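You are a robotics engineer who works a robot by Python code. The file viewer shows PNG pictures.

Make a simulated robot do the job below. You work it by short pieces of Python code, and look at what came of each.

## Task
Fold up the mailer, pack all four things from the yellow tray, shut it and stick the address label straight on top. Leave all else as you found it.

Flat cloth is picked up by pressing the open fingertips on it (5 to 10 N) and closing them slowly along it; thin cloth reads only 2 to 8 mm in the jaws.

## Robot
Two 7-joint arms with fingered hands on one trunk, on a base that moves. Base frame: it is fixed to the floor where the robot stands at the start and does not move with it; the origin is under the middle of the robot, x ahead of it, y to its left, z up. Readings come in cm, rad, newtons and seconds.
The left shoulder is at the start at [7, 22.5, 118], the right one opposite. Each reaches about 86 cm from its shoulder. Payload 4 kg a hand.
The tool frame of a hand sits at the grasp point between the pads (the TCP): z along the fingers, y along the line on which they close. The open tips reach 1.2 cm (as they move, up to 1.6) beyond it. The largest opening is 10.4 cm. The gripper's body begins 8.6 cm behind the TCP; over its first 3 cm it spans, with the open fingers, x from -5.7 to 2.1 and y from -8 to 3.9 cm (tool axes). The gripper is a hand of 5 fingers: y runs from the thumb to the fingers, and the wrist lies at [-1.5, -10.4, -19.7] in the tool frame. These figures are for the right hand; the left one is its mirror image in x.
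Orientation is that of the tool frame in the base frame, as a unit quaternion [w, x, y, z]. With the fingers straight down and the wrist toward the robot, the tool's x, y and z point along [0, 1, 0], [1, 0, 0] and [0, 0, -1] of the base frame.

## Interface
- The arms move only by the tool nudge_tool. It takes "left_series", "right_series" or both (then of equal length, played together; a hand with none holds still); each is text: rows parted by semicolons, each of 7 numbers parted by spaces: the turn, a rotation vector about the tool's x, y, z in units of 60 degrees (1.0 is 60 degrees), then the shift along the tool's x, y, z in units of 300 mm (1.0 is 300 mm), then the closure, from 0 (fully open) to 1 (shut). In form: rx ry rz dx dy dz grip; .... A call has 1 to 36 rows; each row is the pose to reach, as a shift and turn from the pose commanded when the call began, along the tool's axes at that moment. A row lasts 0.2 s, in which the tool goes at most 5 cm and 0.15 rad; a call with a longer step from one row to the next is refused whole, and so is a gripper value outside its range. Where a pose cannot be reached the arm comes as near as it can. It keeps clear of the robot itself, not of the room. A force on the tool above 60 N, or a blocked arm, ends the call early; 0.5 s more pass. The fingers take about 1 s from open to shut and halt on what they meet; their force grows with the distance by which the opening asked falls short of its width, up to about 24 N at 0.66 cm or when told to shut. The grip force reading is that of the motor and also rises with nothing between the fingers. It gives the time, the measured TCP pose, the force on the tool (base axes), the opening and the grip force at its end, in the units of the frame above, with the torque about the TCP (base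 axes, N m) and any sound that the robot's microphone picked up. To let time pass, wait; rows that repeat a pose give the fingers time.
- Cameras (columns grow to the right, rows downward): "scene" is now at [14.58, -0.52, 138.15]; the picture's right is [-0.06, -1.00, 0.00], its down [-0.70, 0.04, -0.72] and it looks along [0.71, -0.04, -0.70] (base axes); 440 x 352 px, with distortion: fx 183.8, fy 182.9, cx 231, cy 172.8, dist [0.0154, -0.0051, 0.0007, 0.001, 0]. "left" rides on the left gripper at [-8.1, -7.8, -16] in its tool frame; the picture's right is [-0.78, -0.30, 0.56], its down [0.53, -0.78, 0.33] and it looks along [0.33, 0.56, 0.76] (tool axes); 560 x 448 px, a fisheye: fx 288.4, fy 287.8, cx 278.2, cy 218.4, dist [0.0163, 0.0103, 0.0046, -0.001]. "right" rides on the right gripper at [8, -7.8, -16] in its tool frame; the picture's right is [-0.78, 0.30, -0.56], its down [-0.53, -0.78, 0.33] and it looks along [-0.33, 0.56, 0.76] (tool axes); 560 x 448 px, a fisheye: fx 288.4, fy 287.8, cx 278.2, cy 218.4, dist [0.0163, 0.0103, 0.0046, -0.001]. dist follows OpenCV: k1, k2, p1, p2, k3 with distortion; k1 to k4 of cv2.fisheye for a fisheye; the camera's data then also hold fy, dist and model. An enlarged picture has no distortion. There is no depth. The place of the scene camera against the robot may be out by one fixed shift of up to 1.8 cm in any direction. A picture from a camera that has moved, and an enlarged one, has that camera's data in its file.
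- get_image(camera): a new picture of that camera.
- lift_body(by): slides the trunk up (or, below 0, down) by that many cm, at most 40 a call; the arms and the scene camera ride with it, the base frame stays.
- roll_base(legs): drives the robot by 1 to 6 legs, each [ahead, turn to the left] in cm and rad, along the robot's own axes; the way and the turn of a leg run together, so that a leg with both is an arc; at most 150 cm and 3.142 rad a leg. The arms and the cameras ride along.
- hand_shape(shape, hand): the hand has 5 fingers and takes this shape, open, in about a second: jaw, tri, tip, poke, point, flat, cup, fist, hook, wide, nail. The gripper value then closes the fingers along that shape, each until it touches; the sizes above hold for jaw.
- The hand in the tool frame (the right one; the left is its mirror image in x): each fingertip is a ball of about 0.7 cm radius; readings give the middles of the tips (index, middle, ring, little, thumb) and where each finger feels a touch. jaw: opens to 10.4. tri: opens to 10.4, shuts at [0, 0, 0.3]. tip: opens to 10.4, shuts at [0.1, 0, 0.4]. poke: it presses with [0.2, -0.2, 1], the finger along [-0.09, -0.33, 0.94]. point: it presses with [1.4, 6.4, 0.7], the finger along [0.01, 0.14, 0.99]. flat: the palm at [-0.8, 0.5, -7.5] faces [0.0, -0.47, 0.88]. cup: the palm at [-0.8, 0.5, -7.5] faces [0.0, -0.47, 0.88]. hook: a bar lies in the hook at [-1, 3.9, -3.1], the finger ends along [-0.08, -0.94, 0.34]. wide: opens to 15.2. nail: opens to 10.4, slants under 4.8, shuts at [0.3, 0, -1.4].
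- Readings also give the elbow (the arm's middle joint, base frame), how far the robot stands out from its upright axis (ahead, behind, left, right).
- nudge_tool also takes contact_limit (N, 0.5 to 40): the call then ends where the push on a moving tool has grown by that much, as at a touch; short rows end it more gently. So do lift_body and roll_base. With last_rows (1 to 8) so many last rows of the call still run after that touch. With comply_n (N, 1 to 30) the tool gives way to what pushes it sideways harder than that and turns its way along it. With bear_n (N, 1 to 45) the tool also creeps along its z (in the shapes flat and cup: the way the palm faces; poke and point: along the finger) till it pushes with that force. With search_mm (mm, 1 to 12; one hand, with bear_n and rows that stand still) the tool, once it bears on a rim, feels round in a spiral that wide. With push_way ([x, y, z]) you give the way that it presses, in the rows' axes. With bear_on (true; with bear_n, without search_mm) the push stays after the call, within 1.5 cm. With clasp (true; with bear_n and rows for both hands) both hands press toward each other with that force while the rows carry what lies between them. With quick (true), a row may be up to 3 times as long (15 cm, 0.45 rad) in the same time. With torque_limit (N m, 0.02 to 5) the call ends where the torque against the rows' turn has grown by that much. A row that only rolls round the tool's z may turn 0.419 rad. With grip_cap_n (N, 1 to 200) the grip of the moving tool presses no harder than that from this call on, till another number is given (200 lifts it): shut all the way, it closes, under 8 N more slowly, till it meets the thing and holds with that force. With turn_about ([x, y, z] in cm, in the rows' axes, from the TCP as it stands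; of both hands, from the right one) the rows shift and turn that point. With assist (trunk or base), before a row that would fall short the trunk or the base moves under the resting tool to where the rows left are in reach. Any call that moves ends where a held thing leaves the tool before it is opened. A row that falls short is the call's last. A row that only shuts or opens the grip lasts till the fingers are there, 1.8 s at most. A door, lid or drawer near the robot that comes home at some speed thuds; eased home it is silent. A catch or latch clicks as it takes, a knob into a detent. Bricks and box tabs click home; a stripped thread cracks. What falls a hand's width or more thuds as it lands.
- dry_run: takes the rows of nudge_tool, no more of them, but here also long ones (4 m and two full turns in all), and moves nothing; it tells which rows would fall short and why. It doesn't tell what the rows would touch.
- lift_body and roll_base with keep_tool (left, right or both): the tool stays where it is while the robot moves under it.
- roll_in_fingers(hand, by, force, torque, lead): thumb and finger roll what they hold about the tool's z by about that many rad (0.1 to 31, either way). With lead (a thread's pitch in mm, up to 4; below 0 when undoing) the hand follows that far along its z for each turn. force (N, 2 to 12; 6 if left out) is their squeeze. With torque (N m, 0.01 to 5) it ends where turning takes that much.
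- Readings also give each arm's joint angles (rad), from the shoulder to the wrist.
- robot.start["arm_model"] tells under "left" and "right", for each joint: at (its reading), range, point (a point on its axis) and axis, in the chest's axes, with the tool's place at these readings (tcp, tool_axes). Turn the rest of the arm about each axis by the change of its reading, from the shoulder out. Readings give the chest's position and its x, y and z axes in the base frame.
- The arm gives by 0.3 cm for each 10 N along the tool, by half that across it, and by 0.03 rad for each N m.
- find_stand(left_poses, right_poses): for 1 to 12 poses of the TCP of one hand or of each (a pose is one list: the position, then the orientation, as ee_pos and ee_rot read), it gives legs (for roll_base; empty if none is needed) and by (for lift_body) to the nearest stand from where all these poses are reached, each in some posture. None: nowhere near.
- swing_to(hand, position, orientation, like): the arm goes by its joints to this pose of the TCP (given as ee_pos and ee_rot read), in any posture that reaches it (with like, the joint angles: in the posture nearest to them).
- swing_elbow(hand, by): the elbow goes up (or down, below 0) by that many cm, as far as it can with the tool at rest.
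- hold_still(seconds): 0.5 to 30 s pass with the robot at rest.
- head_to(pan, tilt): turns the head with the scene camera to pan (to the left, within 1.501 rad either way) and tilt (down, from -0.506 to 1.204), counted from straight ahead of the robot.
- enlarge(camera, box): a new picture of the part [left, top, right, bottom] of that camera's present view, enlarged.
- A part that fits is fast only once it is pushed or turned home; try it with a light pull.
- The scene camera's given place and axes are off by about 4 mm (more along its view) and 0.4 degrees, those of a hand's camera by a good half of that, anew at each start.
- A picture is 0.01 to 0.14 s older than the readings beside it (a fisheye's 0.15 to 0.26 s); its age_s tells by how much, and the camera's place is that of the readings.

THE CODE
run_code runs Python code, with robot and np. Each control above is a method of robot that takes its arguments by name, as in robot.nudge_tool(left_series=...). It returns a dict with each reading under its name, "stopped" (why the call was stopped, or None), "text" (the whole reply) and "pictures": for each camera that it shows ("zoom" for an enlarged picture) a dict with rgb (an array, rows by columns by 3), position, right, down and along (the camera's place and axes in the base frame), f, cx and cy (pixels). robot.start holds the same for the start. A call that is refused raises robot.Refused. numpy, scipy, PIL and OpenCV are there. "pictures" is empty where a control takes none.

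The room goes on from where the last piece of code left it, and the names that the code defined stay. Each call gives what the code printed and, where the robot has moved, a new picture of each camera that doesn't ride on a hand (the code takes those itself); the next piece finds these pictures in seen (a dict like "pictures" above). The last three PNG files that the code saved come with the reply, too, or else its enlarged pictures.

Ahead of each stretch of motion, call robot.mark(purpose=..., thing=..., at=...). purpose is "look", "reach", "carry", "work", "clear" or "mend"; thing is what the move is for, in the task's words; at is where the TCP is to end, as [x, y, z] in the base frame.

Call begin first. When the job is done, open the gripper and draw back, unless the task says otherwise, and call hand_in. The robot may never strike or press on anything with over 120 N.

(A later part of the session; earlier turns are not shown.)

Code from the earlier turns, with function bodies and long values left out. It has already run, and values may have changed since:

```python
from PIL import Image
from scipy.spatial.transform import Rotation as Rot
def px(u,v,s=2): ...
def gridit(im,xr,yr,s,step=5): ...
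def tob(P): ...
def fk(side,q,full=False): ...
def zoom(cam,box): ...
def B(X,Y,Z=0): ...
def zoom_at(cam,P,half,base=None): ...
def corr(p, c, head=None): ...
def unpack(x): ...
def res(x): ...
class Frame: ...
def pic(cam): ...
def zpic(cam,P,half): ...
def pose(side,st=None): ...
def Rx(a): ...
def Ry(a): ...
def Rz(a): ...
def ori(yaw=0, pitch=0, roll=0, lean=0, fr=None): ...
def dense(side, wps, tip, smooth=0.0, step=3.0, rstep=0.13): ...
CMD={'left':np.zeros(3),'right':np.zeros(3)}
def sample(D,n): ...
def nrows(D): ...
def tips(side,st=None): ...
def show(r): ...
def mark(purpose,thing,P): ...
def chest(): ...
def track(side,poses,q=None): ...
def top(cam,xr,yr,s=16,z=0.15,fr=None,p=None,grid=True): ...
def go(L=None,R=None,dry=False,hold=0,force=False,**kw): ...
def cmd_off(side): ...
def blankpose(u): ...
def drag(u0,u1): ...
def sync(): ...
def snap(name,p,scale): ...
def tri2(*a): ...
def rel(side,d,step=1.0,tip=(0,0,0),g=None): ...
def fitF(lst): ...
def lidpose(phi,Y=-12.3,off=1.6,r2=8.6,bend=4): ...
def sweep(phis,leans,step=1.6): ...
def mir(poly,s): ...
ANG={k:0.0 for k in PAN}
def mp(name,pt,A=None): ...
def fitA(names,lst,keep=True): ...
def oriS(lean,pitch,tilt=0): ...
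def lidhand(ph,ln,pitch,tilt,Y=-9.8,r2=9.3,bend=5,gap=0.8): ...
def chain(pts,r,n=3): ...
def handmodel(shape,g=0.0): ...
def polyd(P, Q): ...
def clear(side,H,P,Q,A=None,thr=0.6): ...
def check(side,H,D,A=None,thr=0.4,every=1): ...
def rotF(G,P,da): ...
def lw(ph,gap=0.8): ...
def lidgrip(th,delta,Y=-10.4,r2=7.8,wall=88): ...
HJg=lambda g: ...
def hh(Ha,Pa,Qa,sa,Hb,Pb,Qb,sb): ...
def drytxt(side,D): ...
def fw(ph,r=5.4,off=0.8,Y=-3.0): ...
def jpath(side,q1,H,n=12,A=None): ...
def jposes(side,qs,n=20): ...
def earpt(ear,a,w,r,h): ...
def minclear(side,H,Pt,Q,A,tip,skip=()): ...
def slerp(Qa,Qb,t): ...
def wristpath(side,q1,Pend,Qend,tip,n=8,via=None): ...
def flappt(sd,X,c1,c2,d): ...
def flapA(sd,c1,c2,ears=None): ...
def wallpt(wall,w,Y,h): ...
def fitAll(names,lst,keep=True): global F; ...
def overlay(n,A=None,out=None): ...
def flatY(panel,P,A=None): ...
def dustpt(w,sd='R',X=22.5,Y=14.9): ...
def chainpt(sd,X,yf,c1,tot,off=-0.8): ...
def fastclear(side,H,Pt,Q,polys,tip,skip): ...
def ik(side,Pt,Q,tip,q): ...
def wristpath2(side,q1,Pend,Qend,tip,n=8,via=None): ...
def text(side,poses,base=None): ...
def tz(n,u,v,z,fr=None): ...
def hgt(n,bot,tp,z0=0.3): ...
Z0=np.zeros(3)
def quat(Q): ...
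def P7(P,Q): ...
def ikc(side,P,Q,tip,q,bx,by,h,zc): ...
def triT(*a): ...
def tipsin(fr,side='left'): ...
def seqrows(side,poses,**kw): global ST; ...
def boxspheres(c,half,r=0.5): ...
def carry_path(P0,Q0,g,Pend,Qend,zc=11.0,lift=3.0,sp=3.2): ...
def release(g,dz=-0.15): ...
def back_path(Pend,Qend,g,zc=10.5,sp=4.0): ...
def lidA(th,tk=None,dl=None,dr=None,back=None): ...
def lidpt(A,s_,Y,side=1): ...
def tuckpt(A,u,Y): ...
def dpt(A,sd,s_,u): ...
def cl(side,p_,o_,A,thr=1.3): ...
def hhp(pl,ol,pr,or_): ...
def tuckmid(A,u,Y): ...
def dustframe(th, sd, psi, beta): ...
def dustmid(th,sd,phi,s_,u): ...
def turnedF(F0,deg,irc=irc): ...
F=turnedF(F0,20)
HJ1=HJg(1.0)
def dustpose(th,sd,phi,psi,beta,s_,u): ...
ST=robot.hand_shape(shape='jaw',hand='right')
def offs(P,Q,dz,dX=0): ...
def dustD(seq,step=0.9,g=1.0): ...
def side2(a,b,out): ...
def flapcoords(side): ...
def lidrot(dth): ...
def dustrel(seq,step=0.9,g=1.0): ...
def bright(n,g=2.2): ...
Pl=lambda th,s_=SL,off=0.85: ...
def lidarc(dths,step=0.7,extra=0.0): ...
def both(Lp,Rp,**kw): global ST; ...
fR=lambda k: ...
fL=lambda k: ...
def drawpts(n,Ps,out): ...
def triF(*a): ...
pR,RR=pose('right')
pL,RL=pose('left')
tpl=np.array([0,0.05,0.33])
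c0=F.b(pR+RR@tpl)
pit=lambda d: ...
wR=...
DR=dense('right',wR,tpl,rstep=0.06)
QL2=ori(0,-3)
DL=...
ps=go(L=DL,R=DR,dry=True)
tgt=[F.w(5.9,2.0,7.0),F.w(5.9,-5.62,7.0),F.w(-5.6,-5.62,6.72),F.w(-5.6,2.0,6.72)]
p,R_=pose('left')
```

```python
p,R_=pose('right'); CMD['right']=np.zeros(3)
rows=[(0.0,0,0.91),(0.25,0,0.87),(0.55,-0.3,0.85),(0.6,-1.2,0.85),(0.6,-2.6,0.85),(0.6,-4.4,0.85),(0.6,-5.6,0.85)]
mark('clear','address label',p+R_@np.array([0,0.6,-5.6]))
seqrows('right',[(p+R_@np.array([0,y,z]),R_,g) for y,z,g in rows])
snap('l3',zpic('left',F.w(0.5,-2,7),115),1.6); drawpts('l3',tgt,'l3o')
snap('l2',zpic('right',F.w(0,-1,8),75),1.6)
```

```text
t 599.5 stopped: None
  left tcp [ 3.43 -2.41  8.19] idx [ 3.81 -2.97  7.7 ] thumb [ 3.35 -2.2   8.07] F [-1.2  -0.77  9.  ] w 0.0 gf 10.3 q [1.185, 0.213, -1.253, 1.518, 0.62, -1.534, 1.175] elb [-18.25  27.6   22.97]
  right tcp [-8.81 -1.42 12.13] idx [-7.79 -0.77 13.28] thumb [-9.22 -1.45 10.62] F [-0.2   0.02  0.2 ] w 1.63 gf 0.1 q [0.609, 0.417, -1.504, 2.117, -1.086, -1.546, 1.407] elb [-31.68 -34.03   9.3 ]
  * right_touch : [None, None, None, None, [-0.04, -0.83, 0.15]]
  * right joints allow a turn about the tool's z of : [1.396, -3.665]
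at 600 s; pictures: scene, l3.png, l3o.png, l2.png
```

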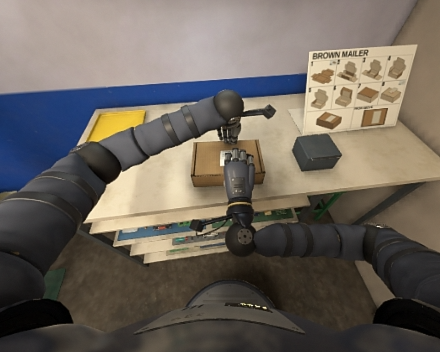

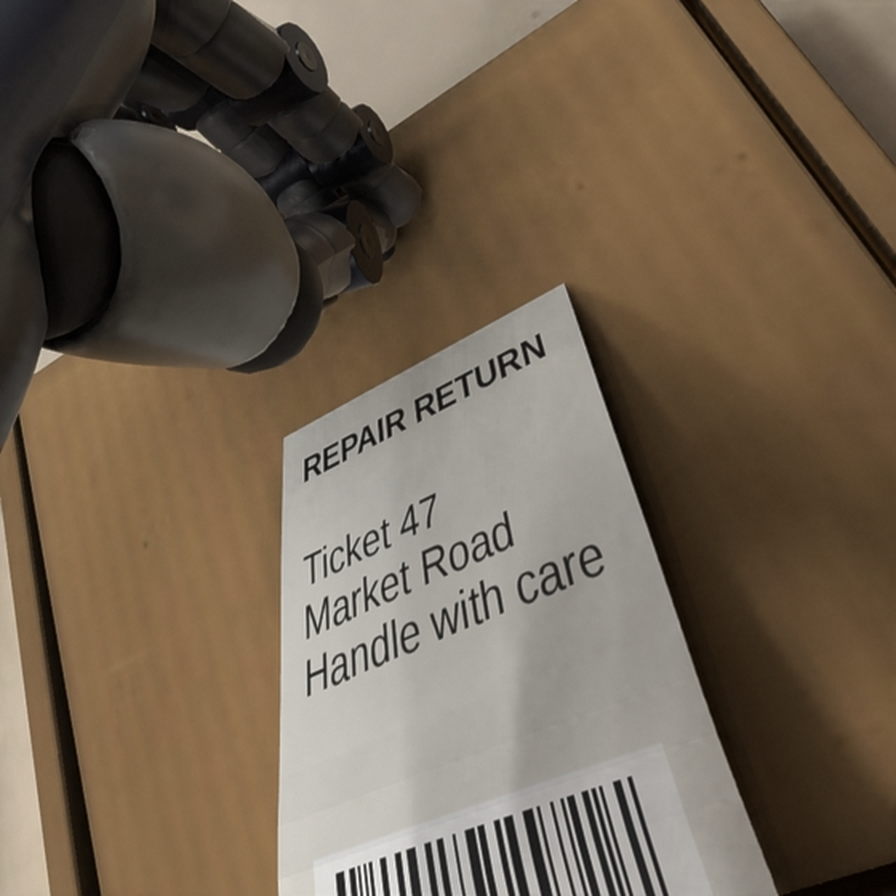

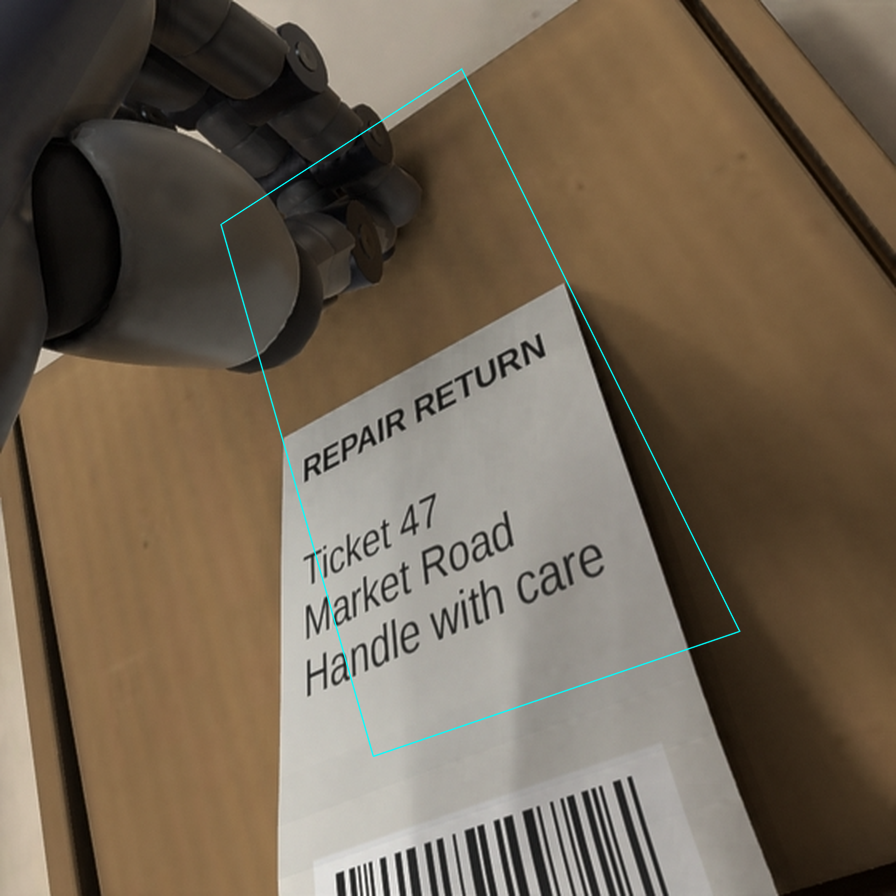

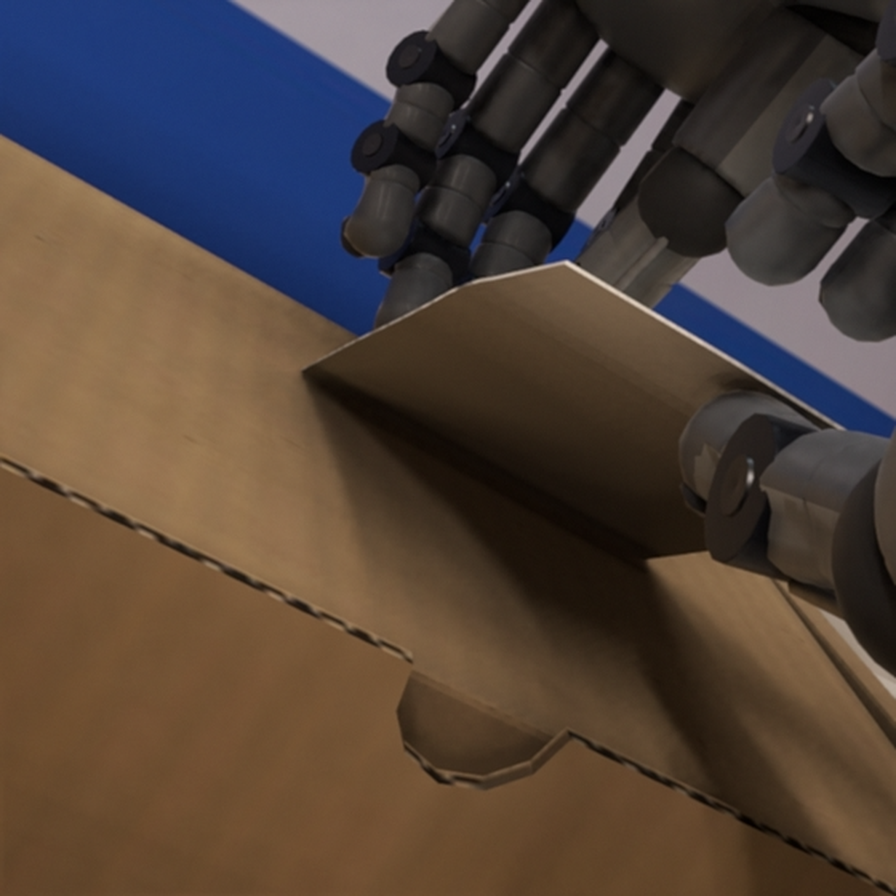

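```python
print(ST['text'][:1500])
snap('l3',pic('left'),2)
snap('l2',zpic('right',F.w(-9,-1.4,11.3),42),1.6)
snap('l1',zpic('scene',F.w(-3,-1,8),45),2)
```

```text
clock: 599.5
left_ee_pos: [68.81, 36.75, 93.19]
left_ee_rot: [-0.012, 0.665, 0.746, -0.019]
left_contact_force: [-1.1, -0.9, 9.0]
left_wrist_torque: [-0.04, -0.05, 0.0]
left_grip_width: 0.0
left_gripper_force: 10.3
left_shape: jaw
left_fingertips: [[-0.55, 0.4, 0.48], [1.07, 0.56, 0.41], [2.72, 0.46, 0.0], [4.29, 0.51, -1.21], [0.21, -0.08, 0.12]]
left_joint angles: [1.185, 0.213, -1.253, 1.518, 0.62, -1.534, 1.175]
left_elbow: [43.81, 64.06, 107.97]
right_ee_pos: [56.54, 36.32, 97.13]
right_ee_rot: [0.35, 0.561, 0.647, 0.379]
right_contact_force: [-0.2, 0.0, 0.2]
right_wrist_torque: [-0.01, 0.0, 0.03]
right_grip_width: 1.63
right_gripper_force: 0.1
right_shape: jaw
right_fingertips: [[0.61, 1.51, 0.36], [-1.04, 1.51, 0.41], [-2.73, 1.54, -0.03], [-4.25, 1.73, -1.24], [0.02, -1.53, 0.34]]
right_touch: [-, -, -, -, [-0.04, -0.83, 0.15]]
right_joint angles: [0.609, 0.417, -1.504, 2.117, -1.086, -1.546, 1.407]
right_elbow: [37.58, 1.29, 94.3]
right joints allow a turn about the tool's z of: [1.396, -3.665]
trunk travel left (down, up): [-69.2, 24.8]
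robot x, y, heading: [9.57, 32.97, 0.096]
stands out: [64.4, 27.0, 34.7, 40.0]
chest position: [9.32, 32.56, 119.78]
chest axes: [[0.995, 0.0999, 0.001], [-0.0999, 0.995, 0.0], [-0.001, -0.0001, 1.0]]
head pan, tilt: [0.0, 0.918]
at 600 s; pictures: l3.png, l2.png, l1.png
```

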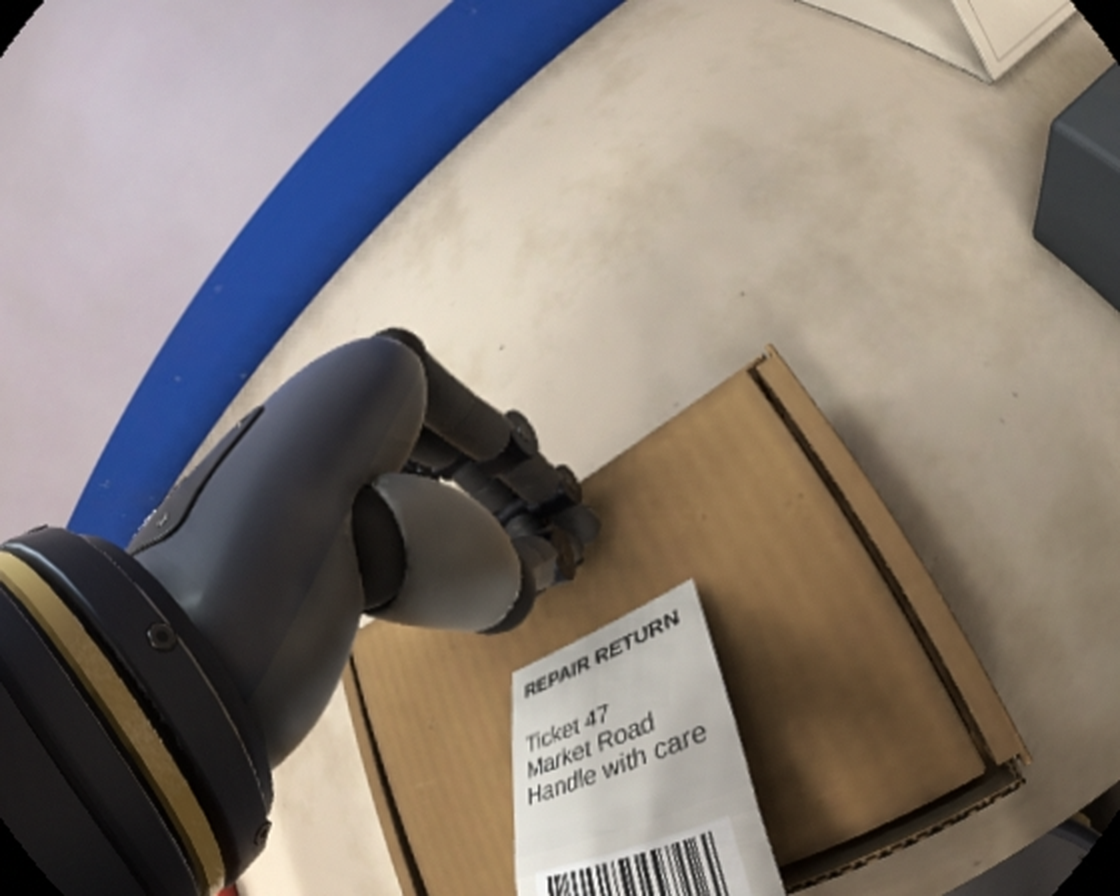

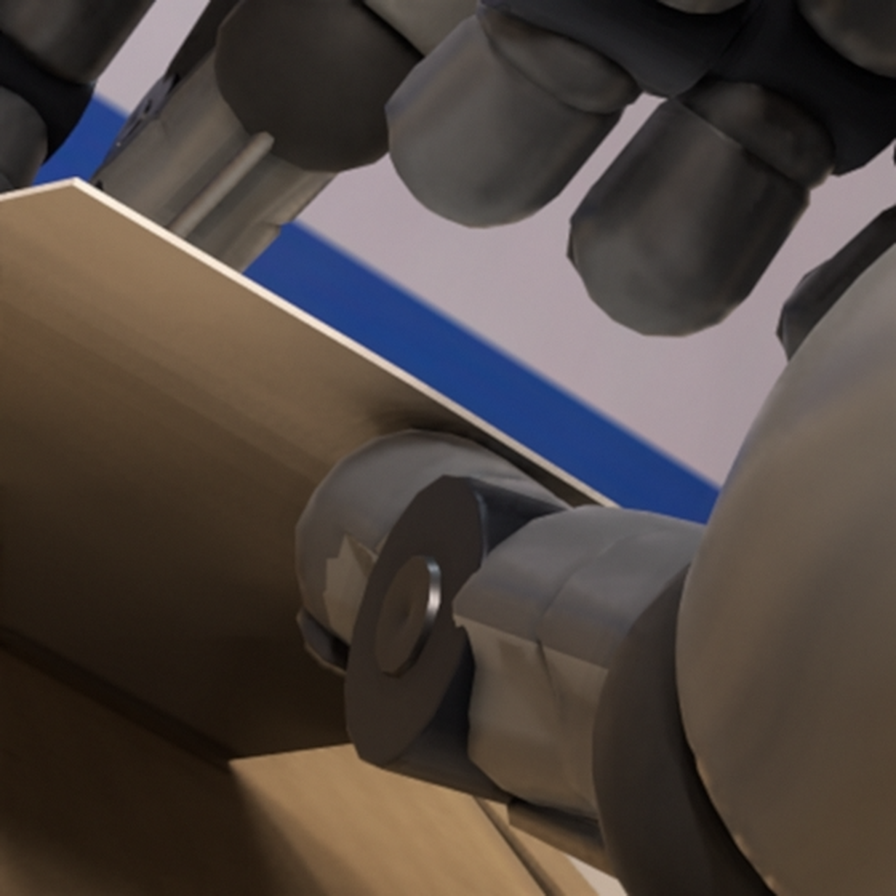

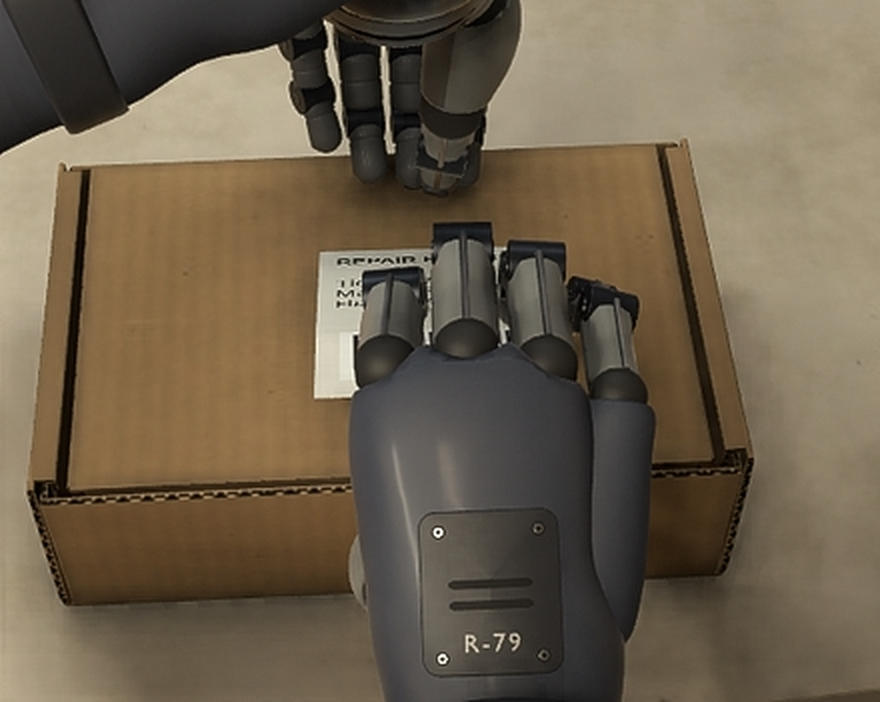

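```python
fitAll([],[('l1',685,140,'back',(14.25,-11.4)),('l1',63,165,'back',(14.25,11.4)),('l1',70,605,'floor',(-7.65,11.3)),('l1',720,574,'floor',(-7.65,-11.3)),('l1',38,499,'front',(-14.25,11.25)),('l1',743,466,'front',(-14.25,-11.25)),('l3',769,347,'back',(14.25,-11.4)),('l3',1020,778,'front',(-14.25,-11.25))])
snap('l4',zpic('right',F.w(-3,0,9),70),1.6)
print(triF(('l1',314,398),('l2',75,178)), triF(('l1',320,252),('l3',512,673)), tz('l3',693,578,6.9,F), tipsin(F,'right'),tipsin(F,'left'))
```

```text
shift [-1.75 -0.1   2.04] T [13.7  -7.66  0.  ] -4.89 {} res [ -6.  -4.   6.  -6.   4.   0.  -4.   3.   4.   2.   0.   4. -10.  -4.   5.   7.]
(array([-8.14,  2.35, 11.58]), array([0.02, 0.02])) (array([2.36, 2.13, 6.83]), array([0.1, 0.1])) [ 2.15 -5.57  6.9 ] [[-6.06 -0.46 13.28]
 [-6.06 -2.11 13.3 ]
 [-6.48 -3.78 13.58]
 [-7.5  -5.26 14.36]
 [-7.52 -1.09 10.62]] [[ 5.45 -3.07  7.7 ]
 [ 5.67 -1.45  7.75]
 [ 5.65  0.2   8.15]
 [ 5.81  1.78  9.34]
 [ 5.01 -2.29  8.07]]
at 600 s; pictures: l4.png
```

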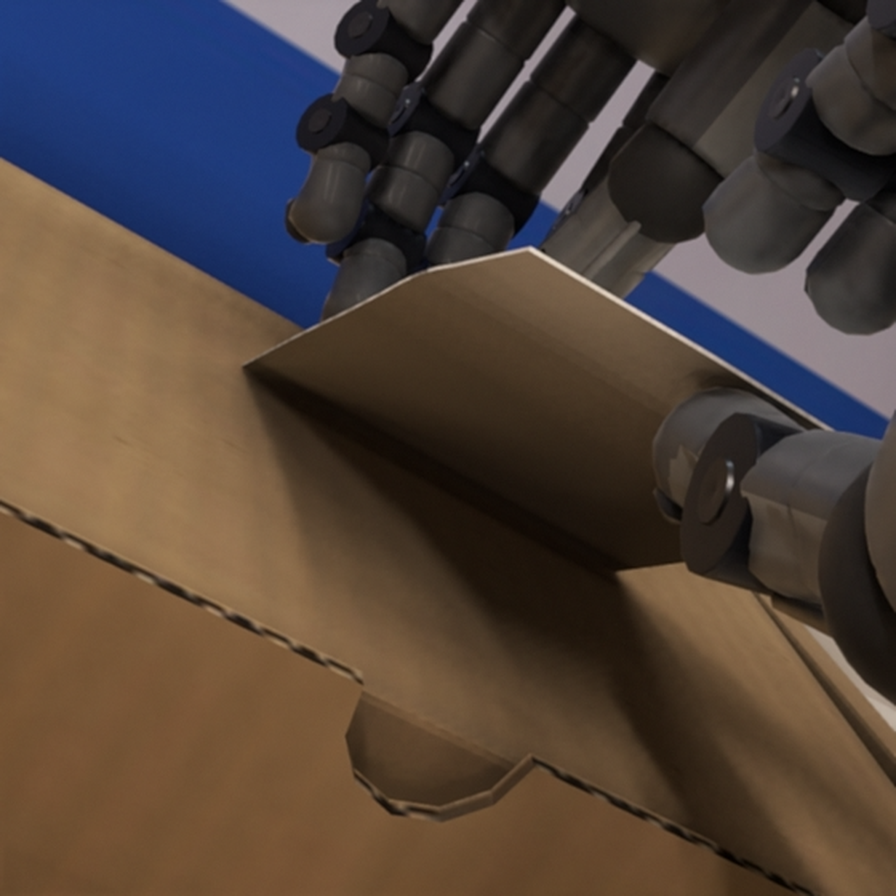

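```python
CMD['right']=np.zeros(3)
mark('mend','address label',pose('right')[0]+F.R@np.array([0.4,0,0.8]))
go(R=rel('right',[0.35,0,0.8],0.3),hold=1)
snap('l5',zpic('right',F.w(-3+0.35,0,9+0.8),70),1.6)
snap('l3',zpic('left',F.w(-1,-2,8),130),1.6)
```

```text
t 600.8 stopped: None
  left tcp [ 5.09 -2.5   8.19] idx [ 5.45 -3.07  7.7 ] thumb [ 5.01 -2.29  8.07] F [-0.24 -0.27  9.1 ] w 0.0 gf 10.3 q [1.185, 0.213, -1.253, 1.518, 0.62, -1.534, 1.175] elb [-15.51  28.26  22.97]
  right tcp [-6.64 -1.02 13.01] idx [-5.6  -0.4  14.16] thumb [-7.16 -1.09 11.45] F [-1.12 -0.03 -0.2 ] w 1.48 gf 0.0 q [0.621, 0.414, -1.487, 2.129, -1.065, -1.541, 1.386] elb [-30.94 -33.13   9.54]
  * right_touch : [None, None, None, None, [0.03, -0.97, 0.21]]
  * right joints allow a turn about the tool's z of : [1.396, -3.84]
at 601 s; pictures: scene, l5.png, l3.png
```

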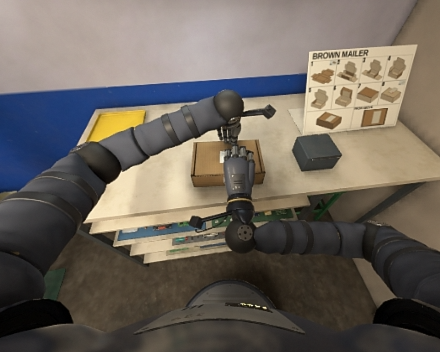

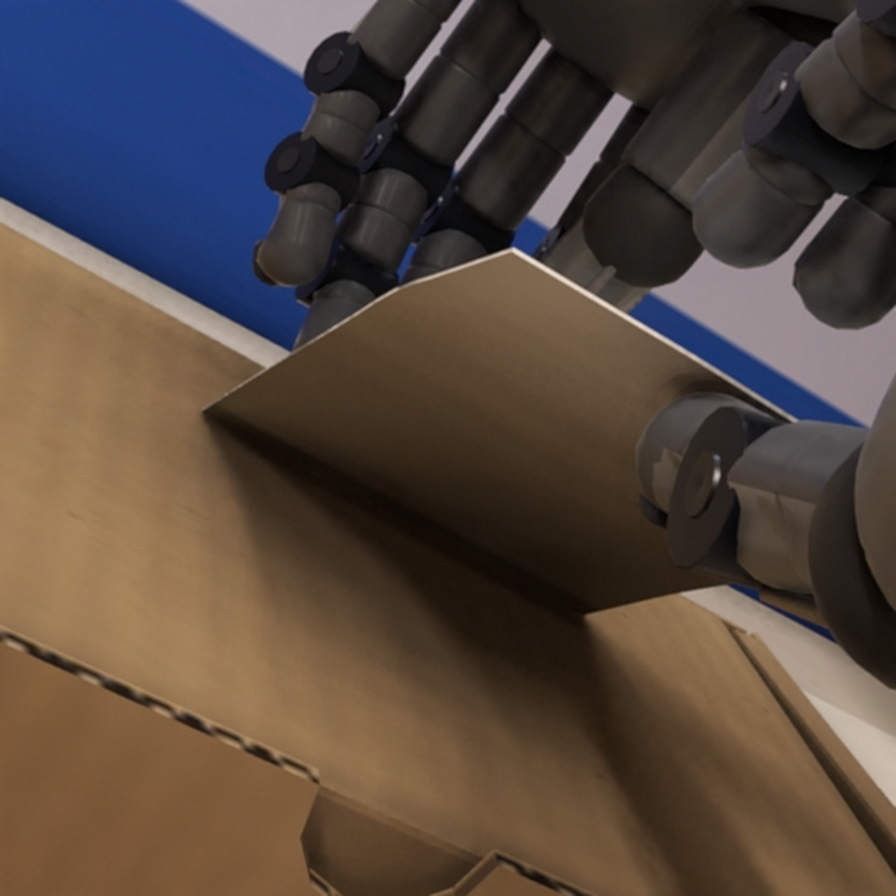

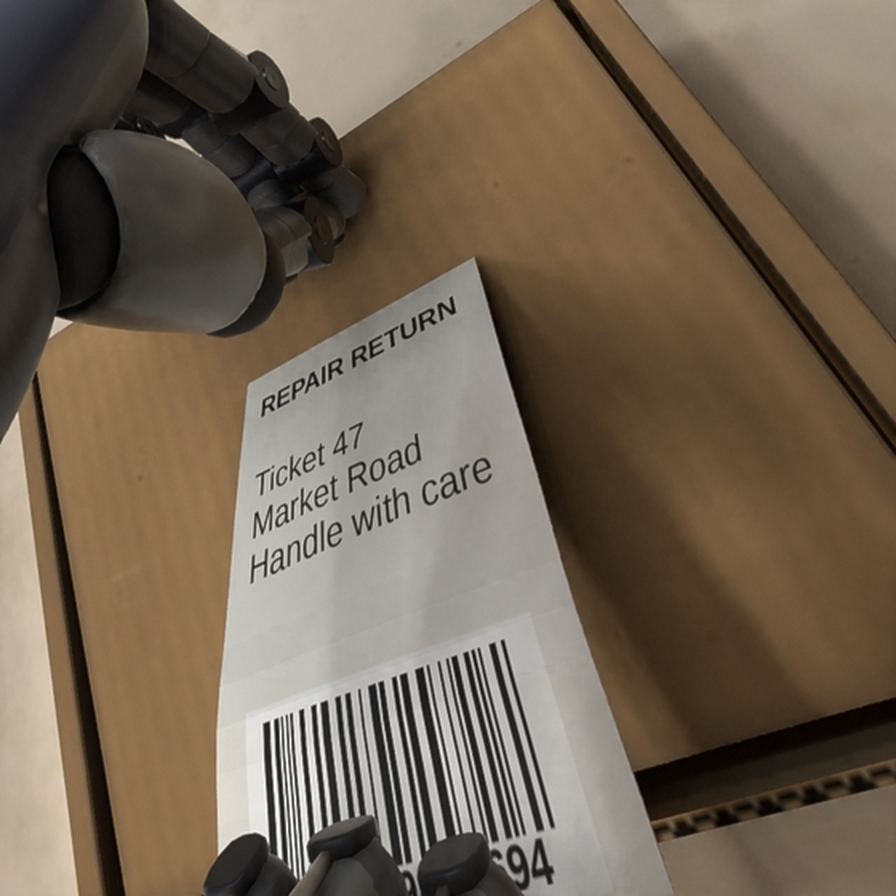

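```python
p,R_=pose('right'); CMD['right']=np.zeros(3)
P1=p+R_@np.array([0,-0.5,0.25])
seqrows('right',[(p+(P1-p)*0.5,R_,0.92),(P1,R_,1.0),(P1,R_,1.0),(P1,R_,1.0)],grip_cap_n=8)
print(np.array(ST['right_fingertips']))
snap('l5',zpic('right',F.w(-2.65,0,9.8),70),1.6)
```

```text
t 602.2 stopped: None
  left tcp [ 5.09 -2.5   8.19] idx [ 5.45 -3.07  7.7 ] thumb [ 5.01 -2.29  8.07] F [-0.07 -1.1   8.9 ] w 0.0 gf 10.4 q [1.185, 0.213, -1.253, 1.518, 0.62, -1.534, 1.175] elb [-15.51  28.26  22.97]
  right tcp [-6.66 -1.15 12.51] idx [-6.01 -0.5  13.2 ] thumb [-6.89 -1.04 12.05] F [-0.64  1.11 -0.4 ] w 1.28 gf 7.8 q [0.613, 0.415, -1.491, 2.115, -1.075, -1.536, 1.401] elb [-31.26 -32.63   9.41]
  * left_mean force : [-0.8, -0.31, 8.7]
  * right_mean force : [0.25, 0.15, -0.21]
  * right_touch : [[0.56, 0.26, 0.34], None, None, None, [0.19, 0.23, -0.02]]
  * right joints allow a turn about the tool's z of : [1.396, -3.665]
[[ 0.65  0.92  0.23]
 [-1.1   1.16  0.3 ]
 [-2.65  0.85 -0.02]
 [-4.17  1.18 -1.27]
 [ 0.12 -0.51  0.01]]
at 602 s; pictures: scene, l5.png
```

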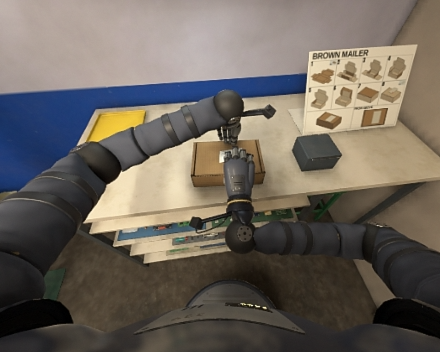

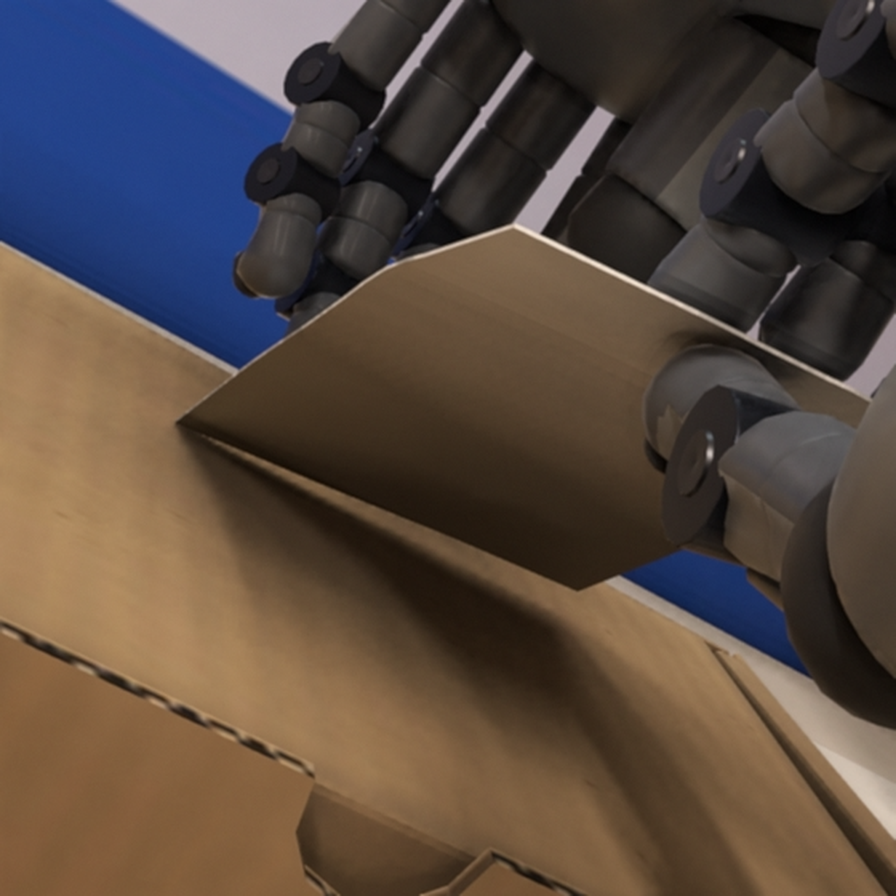

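```python
p,R_=pose('right'); CMD['right']=np.zeros(3)
seqrows('right',[(p,R_,1.0)]*3,grip_cap_n=14)
print(np.array(ST['right_fingertips']))
snap('l5',zpic('right',F.w(-2.65,0,9.8),70),1.6)
```

```text
t 603.0 stopped: None
  left tcp [ 5.09 -2.5   8.19] idx [ 5.45 -3.07  7.7 ] thumb [ 5.01 -2.29  8.07] F [-0.55 -0.93  8.7 ] w 0.0 gf 10.2 q [1.185, 0.213, -1.253, 1.518, 0.62, -1.534, 1.175] elb [-15.51  28.26  22.97]
  right tcp [-6.66 -1.15 12.52] idx [-6.1  -0.59 13.18] thumb [-6.87 -1.04 12.24] F [-0.55 -0.32 -0.7 ] w 0.85 gf 14.0 q [0.613, 0.415, -1.491, 2.115, -1.075, -1.536, 1.401] elb [-31.26 -32.63   9.41]
  * left_mean force : [-0.46, -0.17, 8.74]
  * right_mean force : [-0.1, -0.25, 0.21]
  * right_touch : [[0.5, 0.28, 0.12], [-1.11, 0.42, 0.21], None, None, [0.09, 0.27, 0.16]]
  * right joints allow a turn about the tool's z of : [1.396, -3.665]
[[ 0.56  0.85  0.17]
 [-1.12  0.93  0.41]
 [-2.71  0.62  0.02]
 [-4.23  0.77 -1.31]
 [ 0.12 -0.34 -0.06]]
at 603 s; pictures: scene, l5.png
```

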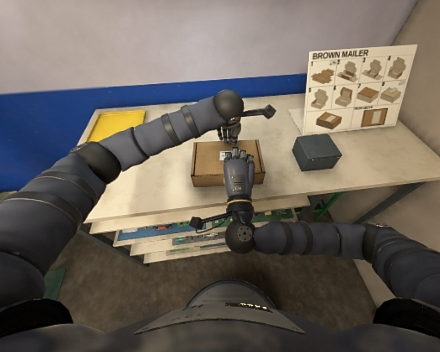

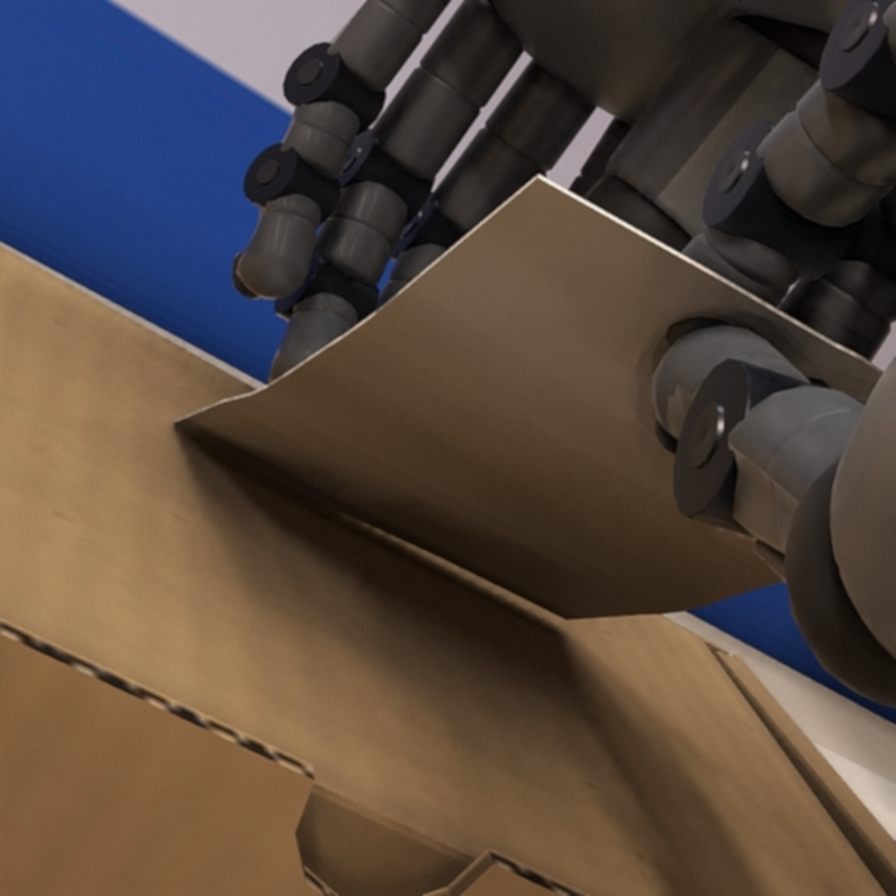

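```python
pR,RR=pose('right'); pL,RL=pose('left')
for s in CMD: CMD[s]=np.zeros(3)
tpl=np.array([0,0.25,0.15]); c0=F.b(pR+RR@tpl); print(c0)
pit=lambda d,y=0: F.R@Rz(y)@Rot.from_rotvec([0,np.radians(d),0]).as_matrix()@F.R.T@RR
DR=dense('right',[(F.w(c0+[0.1,0,1.2]),pit(-16),1.0,0.8),(F.w(-3.2,-1.5,14.2),pit(-23,1.5),1.0,1.0)],tpl,smooth=0.3,rstep=0.08)
DL=dense('left',[(pL+[0,0,1.5],None,None,0.8),(F.w(5.5,-2.5,13.2),None,None,1.6)],Z0,smooth=0.3)
ps=go(L=DL,R=DR,dry=True); print(min(hh(HJ1,a[0],a[1],'left',HJ1,b[0],b[1],'right') for a,b in zip(ps['left'],ps['right'])))
mark('carry','address label',F.w(-4,-1.5,9))
go(L=DL,R=DR,hold=2)
snap('l1',zpic('scene',F.w(0,-1,8),42),2)
snap('l3',zpic('left',F.w(1,-2,9),110),1.6)
snap('l2',zpic('right',F.w(1,-2,9),95),1.6)
```

```text
[-6.41 -1.16 12.67]
8 rows: every row is in reach
  end left q [ 1.33  0.23 -1.3   1.52  0.76 -1.56  1.21] elb [-14.17  28.29  27.71] wr [-3.99 -0.51 33.36] maxerr 2.8766562004814576e-14
  end right q [ 0.52  0.4  -1.4   1.83 -1.57 -1.36  1.73] elb [-33.22 -32.5    8.07] wr [-23.92  -3.     5.25] maxerr 3.8000778818514207e-14
(5.5, 'thumb', 'mid')
t 605.7 stopped: None
  left tcp [ 5.59 -2.49 12.68] idx [ 6.12 -3.17 12.19] thumb [ 5.56 -2.27 12.58] F [-0.26 -0.37 -0.1 ] w 0.0 gf 10.0 q [1.253, 0.197, -1.201, 1.517, 0.674, -1.611, 1.138] elb [-14.47  27.49  25.36]
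  right tcp [-3.28 -1.37 13.88] idx [-2.87 -0.72 14.51] thumb [-3.37 -1.25 13.55] F [0.36 0.35 0.4 ] w 0.69 gf 14.0 q [0.672, 0.415, -1.566, 1.836, -1.459, -1.501, 1.726] elb [-29.63 -32.96  10.49]
  * left_mean force : [-0.13, 0.09, 0.01]
  * right_mean force : [-0.21, -0.1, -0.01]
  * right_touch : [[0.64, 0.29, 0.19], [-1.05, 0.39, 0.14], None, None, [0.09, 0.26, 0.05]]
  * left joints allow a turn about the tool's z of : [2.094, -1.571]
  * right joints allow a turn about the tool's z of : [1.92, -4.014]
at 606 s; pictures: scene, l1.png, l3.png, l2.png
```

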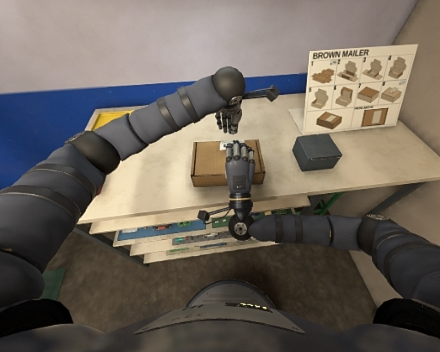

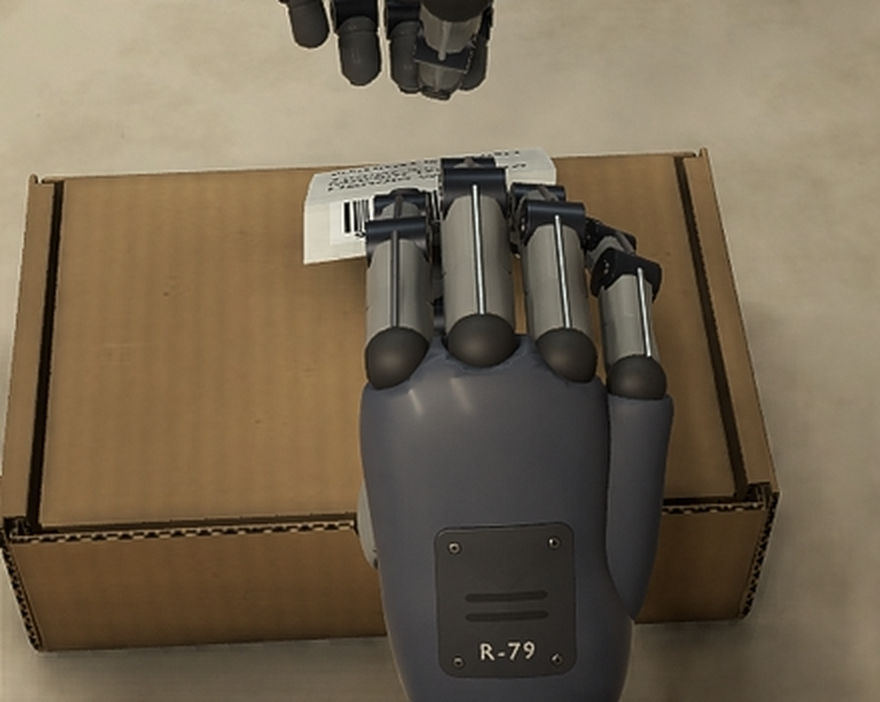

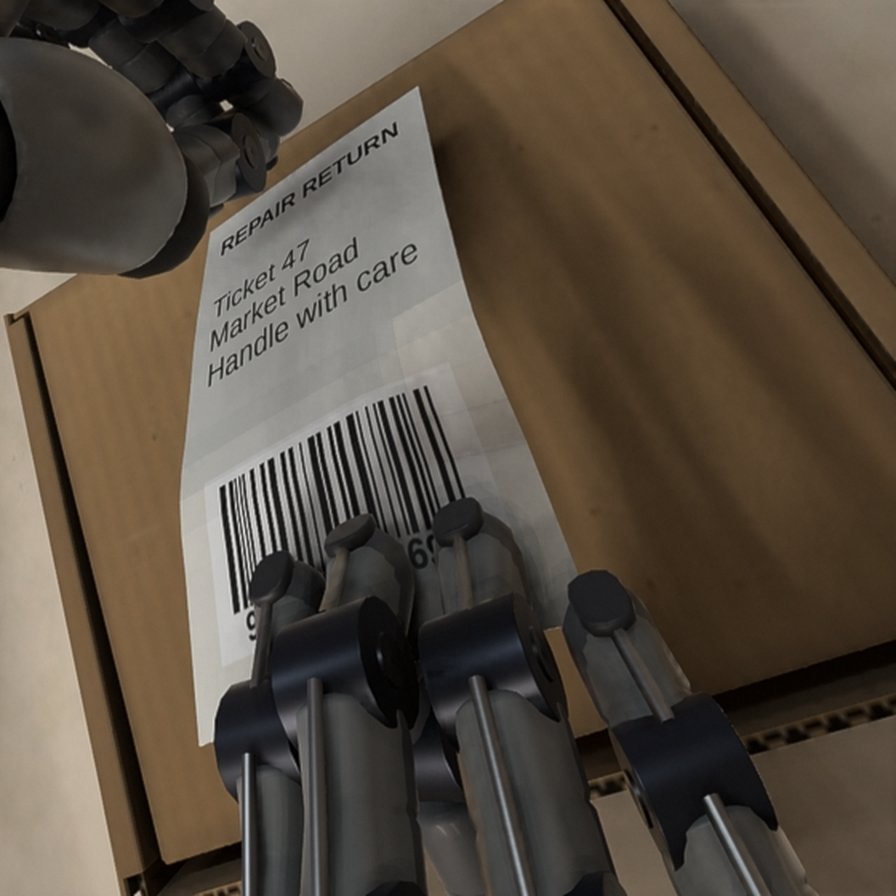

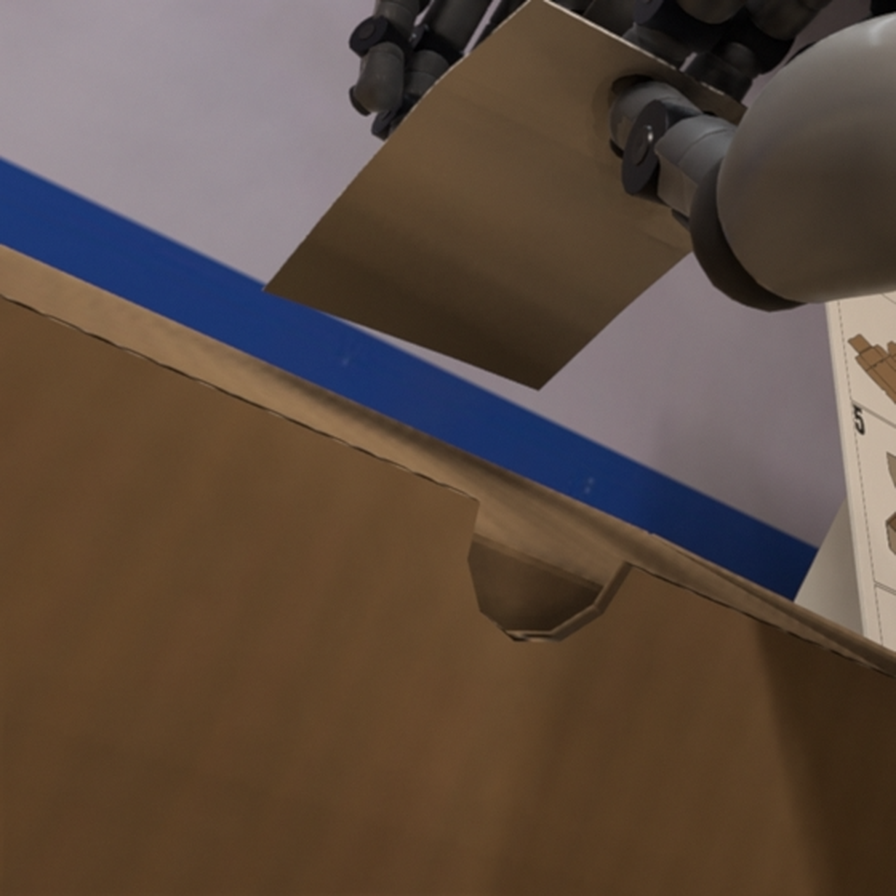

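```python
fitAll([],[('l1',704,150,'back',(14.25,-11.4)),('l1',34,177,'back',(14.25,11.4)),('l1',44,651,'floor',(-7.65,11.3)),('l1',741,619,'floor',(-7.65,-11.3)),('l1',12,536,'front',(-14.25,11.25)),('l1',767,500,'front',(-14.25,-11.25)),('l3',7,317,'back',(14.25,11.4))])
fl=triF(('l1',312,173),('l2',265,290),('l3',211,232)); fr_=triF(('l1',541,148),('l2',539,389),('l3',418,86)); nl=triF(('l1',303,264),('l3',200,746))
print(fl,fr_,nl)
ey=fl[0]-fr_[0]; print('edge',ey,np.linalg.norm(ey),'roll',np.degrees(np.arctan2(ey[2],ey[1])),'yaw',np.degrees(np.arctan2(-ey[0],ey[1])))
print('rear edge l1',tz('l1',66,181,7.0,F),tz('l1',674,156,7.0,F),'l3',tz('l3',30,314,7.0,F),tz('l3',505,0,7.0,F))
pR,RR=pose('right'); print(F.b(pR+RR@tpl))
```

```text
shift [-0.06  0.05  0.45] T [13.65 -7.61  0.  ] -4.43 {} res [-9. -5.  4. -4.  2.  4. -3. -0. -0.  6.  1.  5.  5. -6.]
(array([5.7 , 1.95, 8.31]), array([0.08, 0.1 , 0.08])) (array([ 5.81, -5.65,  8.96]), array([0.13, 0.13, 0.06])) (array([-4.02,  2.23, 13.91]), array([0.02, 0.02]))
edge [-0.11  7.6  -0.65] 7.6285385232035114 roll -4.888400948124759 yaw 0.8292231185337279
rear edge l1 [ 7.11 10.38  7.  ] [  7.06 -10.56   7.  ] l3 [ 7.18 10.49  7.  ] [ 7.33 -8.5   7.  ]
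[-3.06 -1.38 14.11]
at 606 s; pictures: none, as the robot has not moved
```

```python
pR,RR=pose('right'); pL,RL=pose('left')
for s in CMD: CMD[s]=np.zeros(3)
c0=F.b(pR+RR@tpl); u_=ey/np.linalg.norm(ey); ax=np.cross(u_,[0,1,0]); C=Rot.from_rotvec(ax/np.linalg.norm(ax)*np.arcsin(np.linalg.norm(ax))).as_matrix()
for q_ in(fl[0],fr_[0],nl[0]): print((c0+C@(q_-c0)).round(2))
pit=lambda d: F.R@Rot.from_rotvec([0,np.radians(d),0]).as_matrix()@C@F.R.T@RR
dy=-0.4
wR=[(F.w(c0+[-0.05,dy,-0.7]),pit(0),1.0,0.6),(F.w(c0+[-0.1,dy,-1.7]),pit(0),1.0,0.6),(F.w(c0+[-0.4,dy,-2.7]),pit(6),1.0,0.5),(F.w(c0+[-0.68,dy,-3.6]),pit(13),1.0,0.5),(F.w(c0+[-0.9,dy,-4.4]),pit(19),1.0,0.5)]
DR=dense('right',wR,tpl,rstep=0.06)
DL=dense('left',[(F.w(4.6,-2.4,12.6),None,1.0,0.3),(F.w(3.3,-2.4,9.7),None,1.0,1.0)],Z0,smooth=0.3)
ps=go(L=DL,R=DR,dry=True)
print(min(hh(HJ1,a[0],a[1],'left',HJ1,b[0],b[1],'right') for a,b in zip(ps['left'],ps['right'])))
go(L=DL,R=DR,hold=1)
tgt=[F.w(5.7,1.83,7.0),F.w(5.7,-5.8,7.0),F.w(-5.8,-5.8,6.72),F.w(-5.8,1.83,6.72)]
snap('l3',zpic('left',F.w(1.5,-2,7),115),1.6); drawpts('l3',tgt,'l3o')
snap('l2',zpic('right',F.w(0,-1,8),85),1.6)
```

```text
[5.75 2.31 8.61]
[ 5.75 -5.32  8.61]
[-3.97  2.25 14.22]
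10 rows: every row is in reach
  end left q [ 1.3   0.26 -1.38  1.6   0.74 -1.54  1.29] elb [-14.27  29.3   26.44] wr [-6.07 -0.46 29.92] maxerr 3.628034900835209e-14
  end right q [ 0.41  0.38 -1.29  1.96 -1.27 -1.32  1.55] elb [-36.36 -31.43   6.05] wr [-26.53  -2.04   8.17] maxerr 3.9547010612778715e-14
(4.3, 'thumb', 'mid')
t 608.0 stopped: None
  left tcp [ 3.32 -2.32  9.61] idx [ 3.85 -2.99  9.12] thumb [ 3.29 -2.1   9.51] F [-0.1   0.62 -0.8 ] w 0.0 gf 9.9 q [1.199, 0.232, -1.25, 1.609, 0.639, -1.607, 1.213] elb [-14.94  28.87  23.3 ]
  right tcp [-4.16 -1.78  9.53] idx [-3.63 -1.3  10.04] thumb [-4.35 -1.64  9.25] F [ 0.69 -0.11  0.7 ] w 0.49 gf 13.9 q [0.606, 0.421, -1.506, 1.96, -1.162, -1.506, 1.628] elb [-31.67 -32.66   9.34]
  * right_touch : [[0.5, 0.29, 0.26], [-1.07, 0.35, 0.2], None, None, [0.03, 0.2, 0.23]]
  * left joints allow a turn about the tool's z of : [2.443, -1.745]
  * right joints allow a turn about the tool's z of : [1.571, -3.142]
at 608 s; pictures: scene, l3.png, l3o.png, l2.png
```

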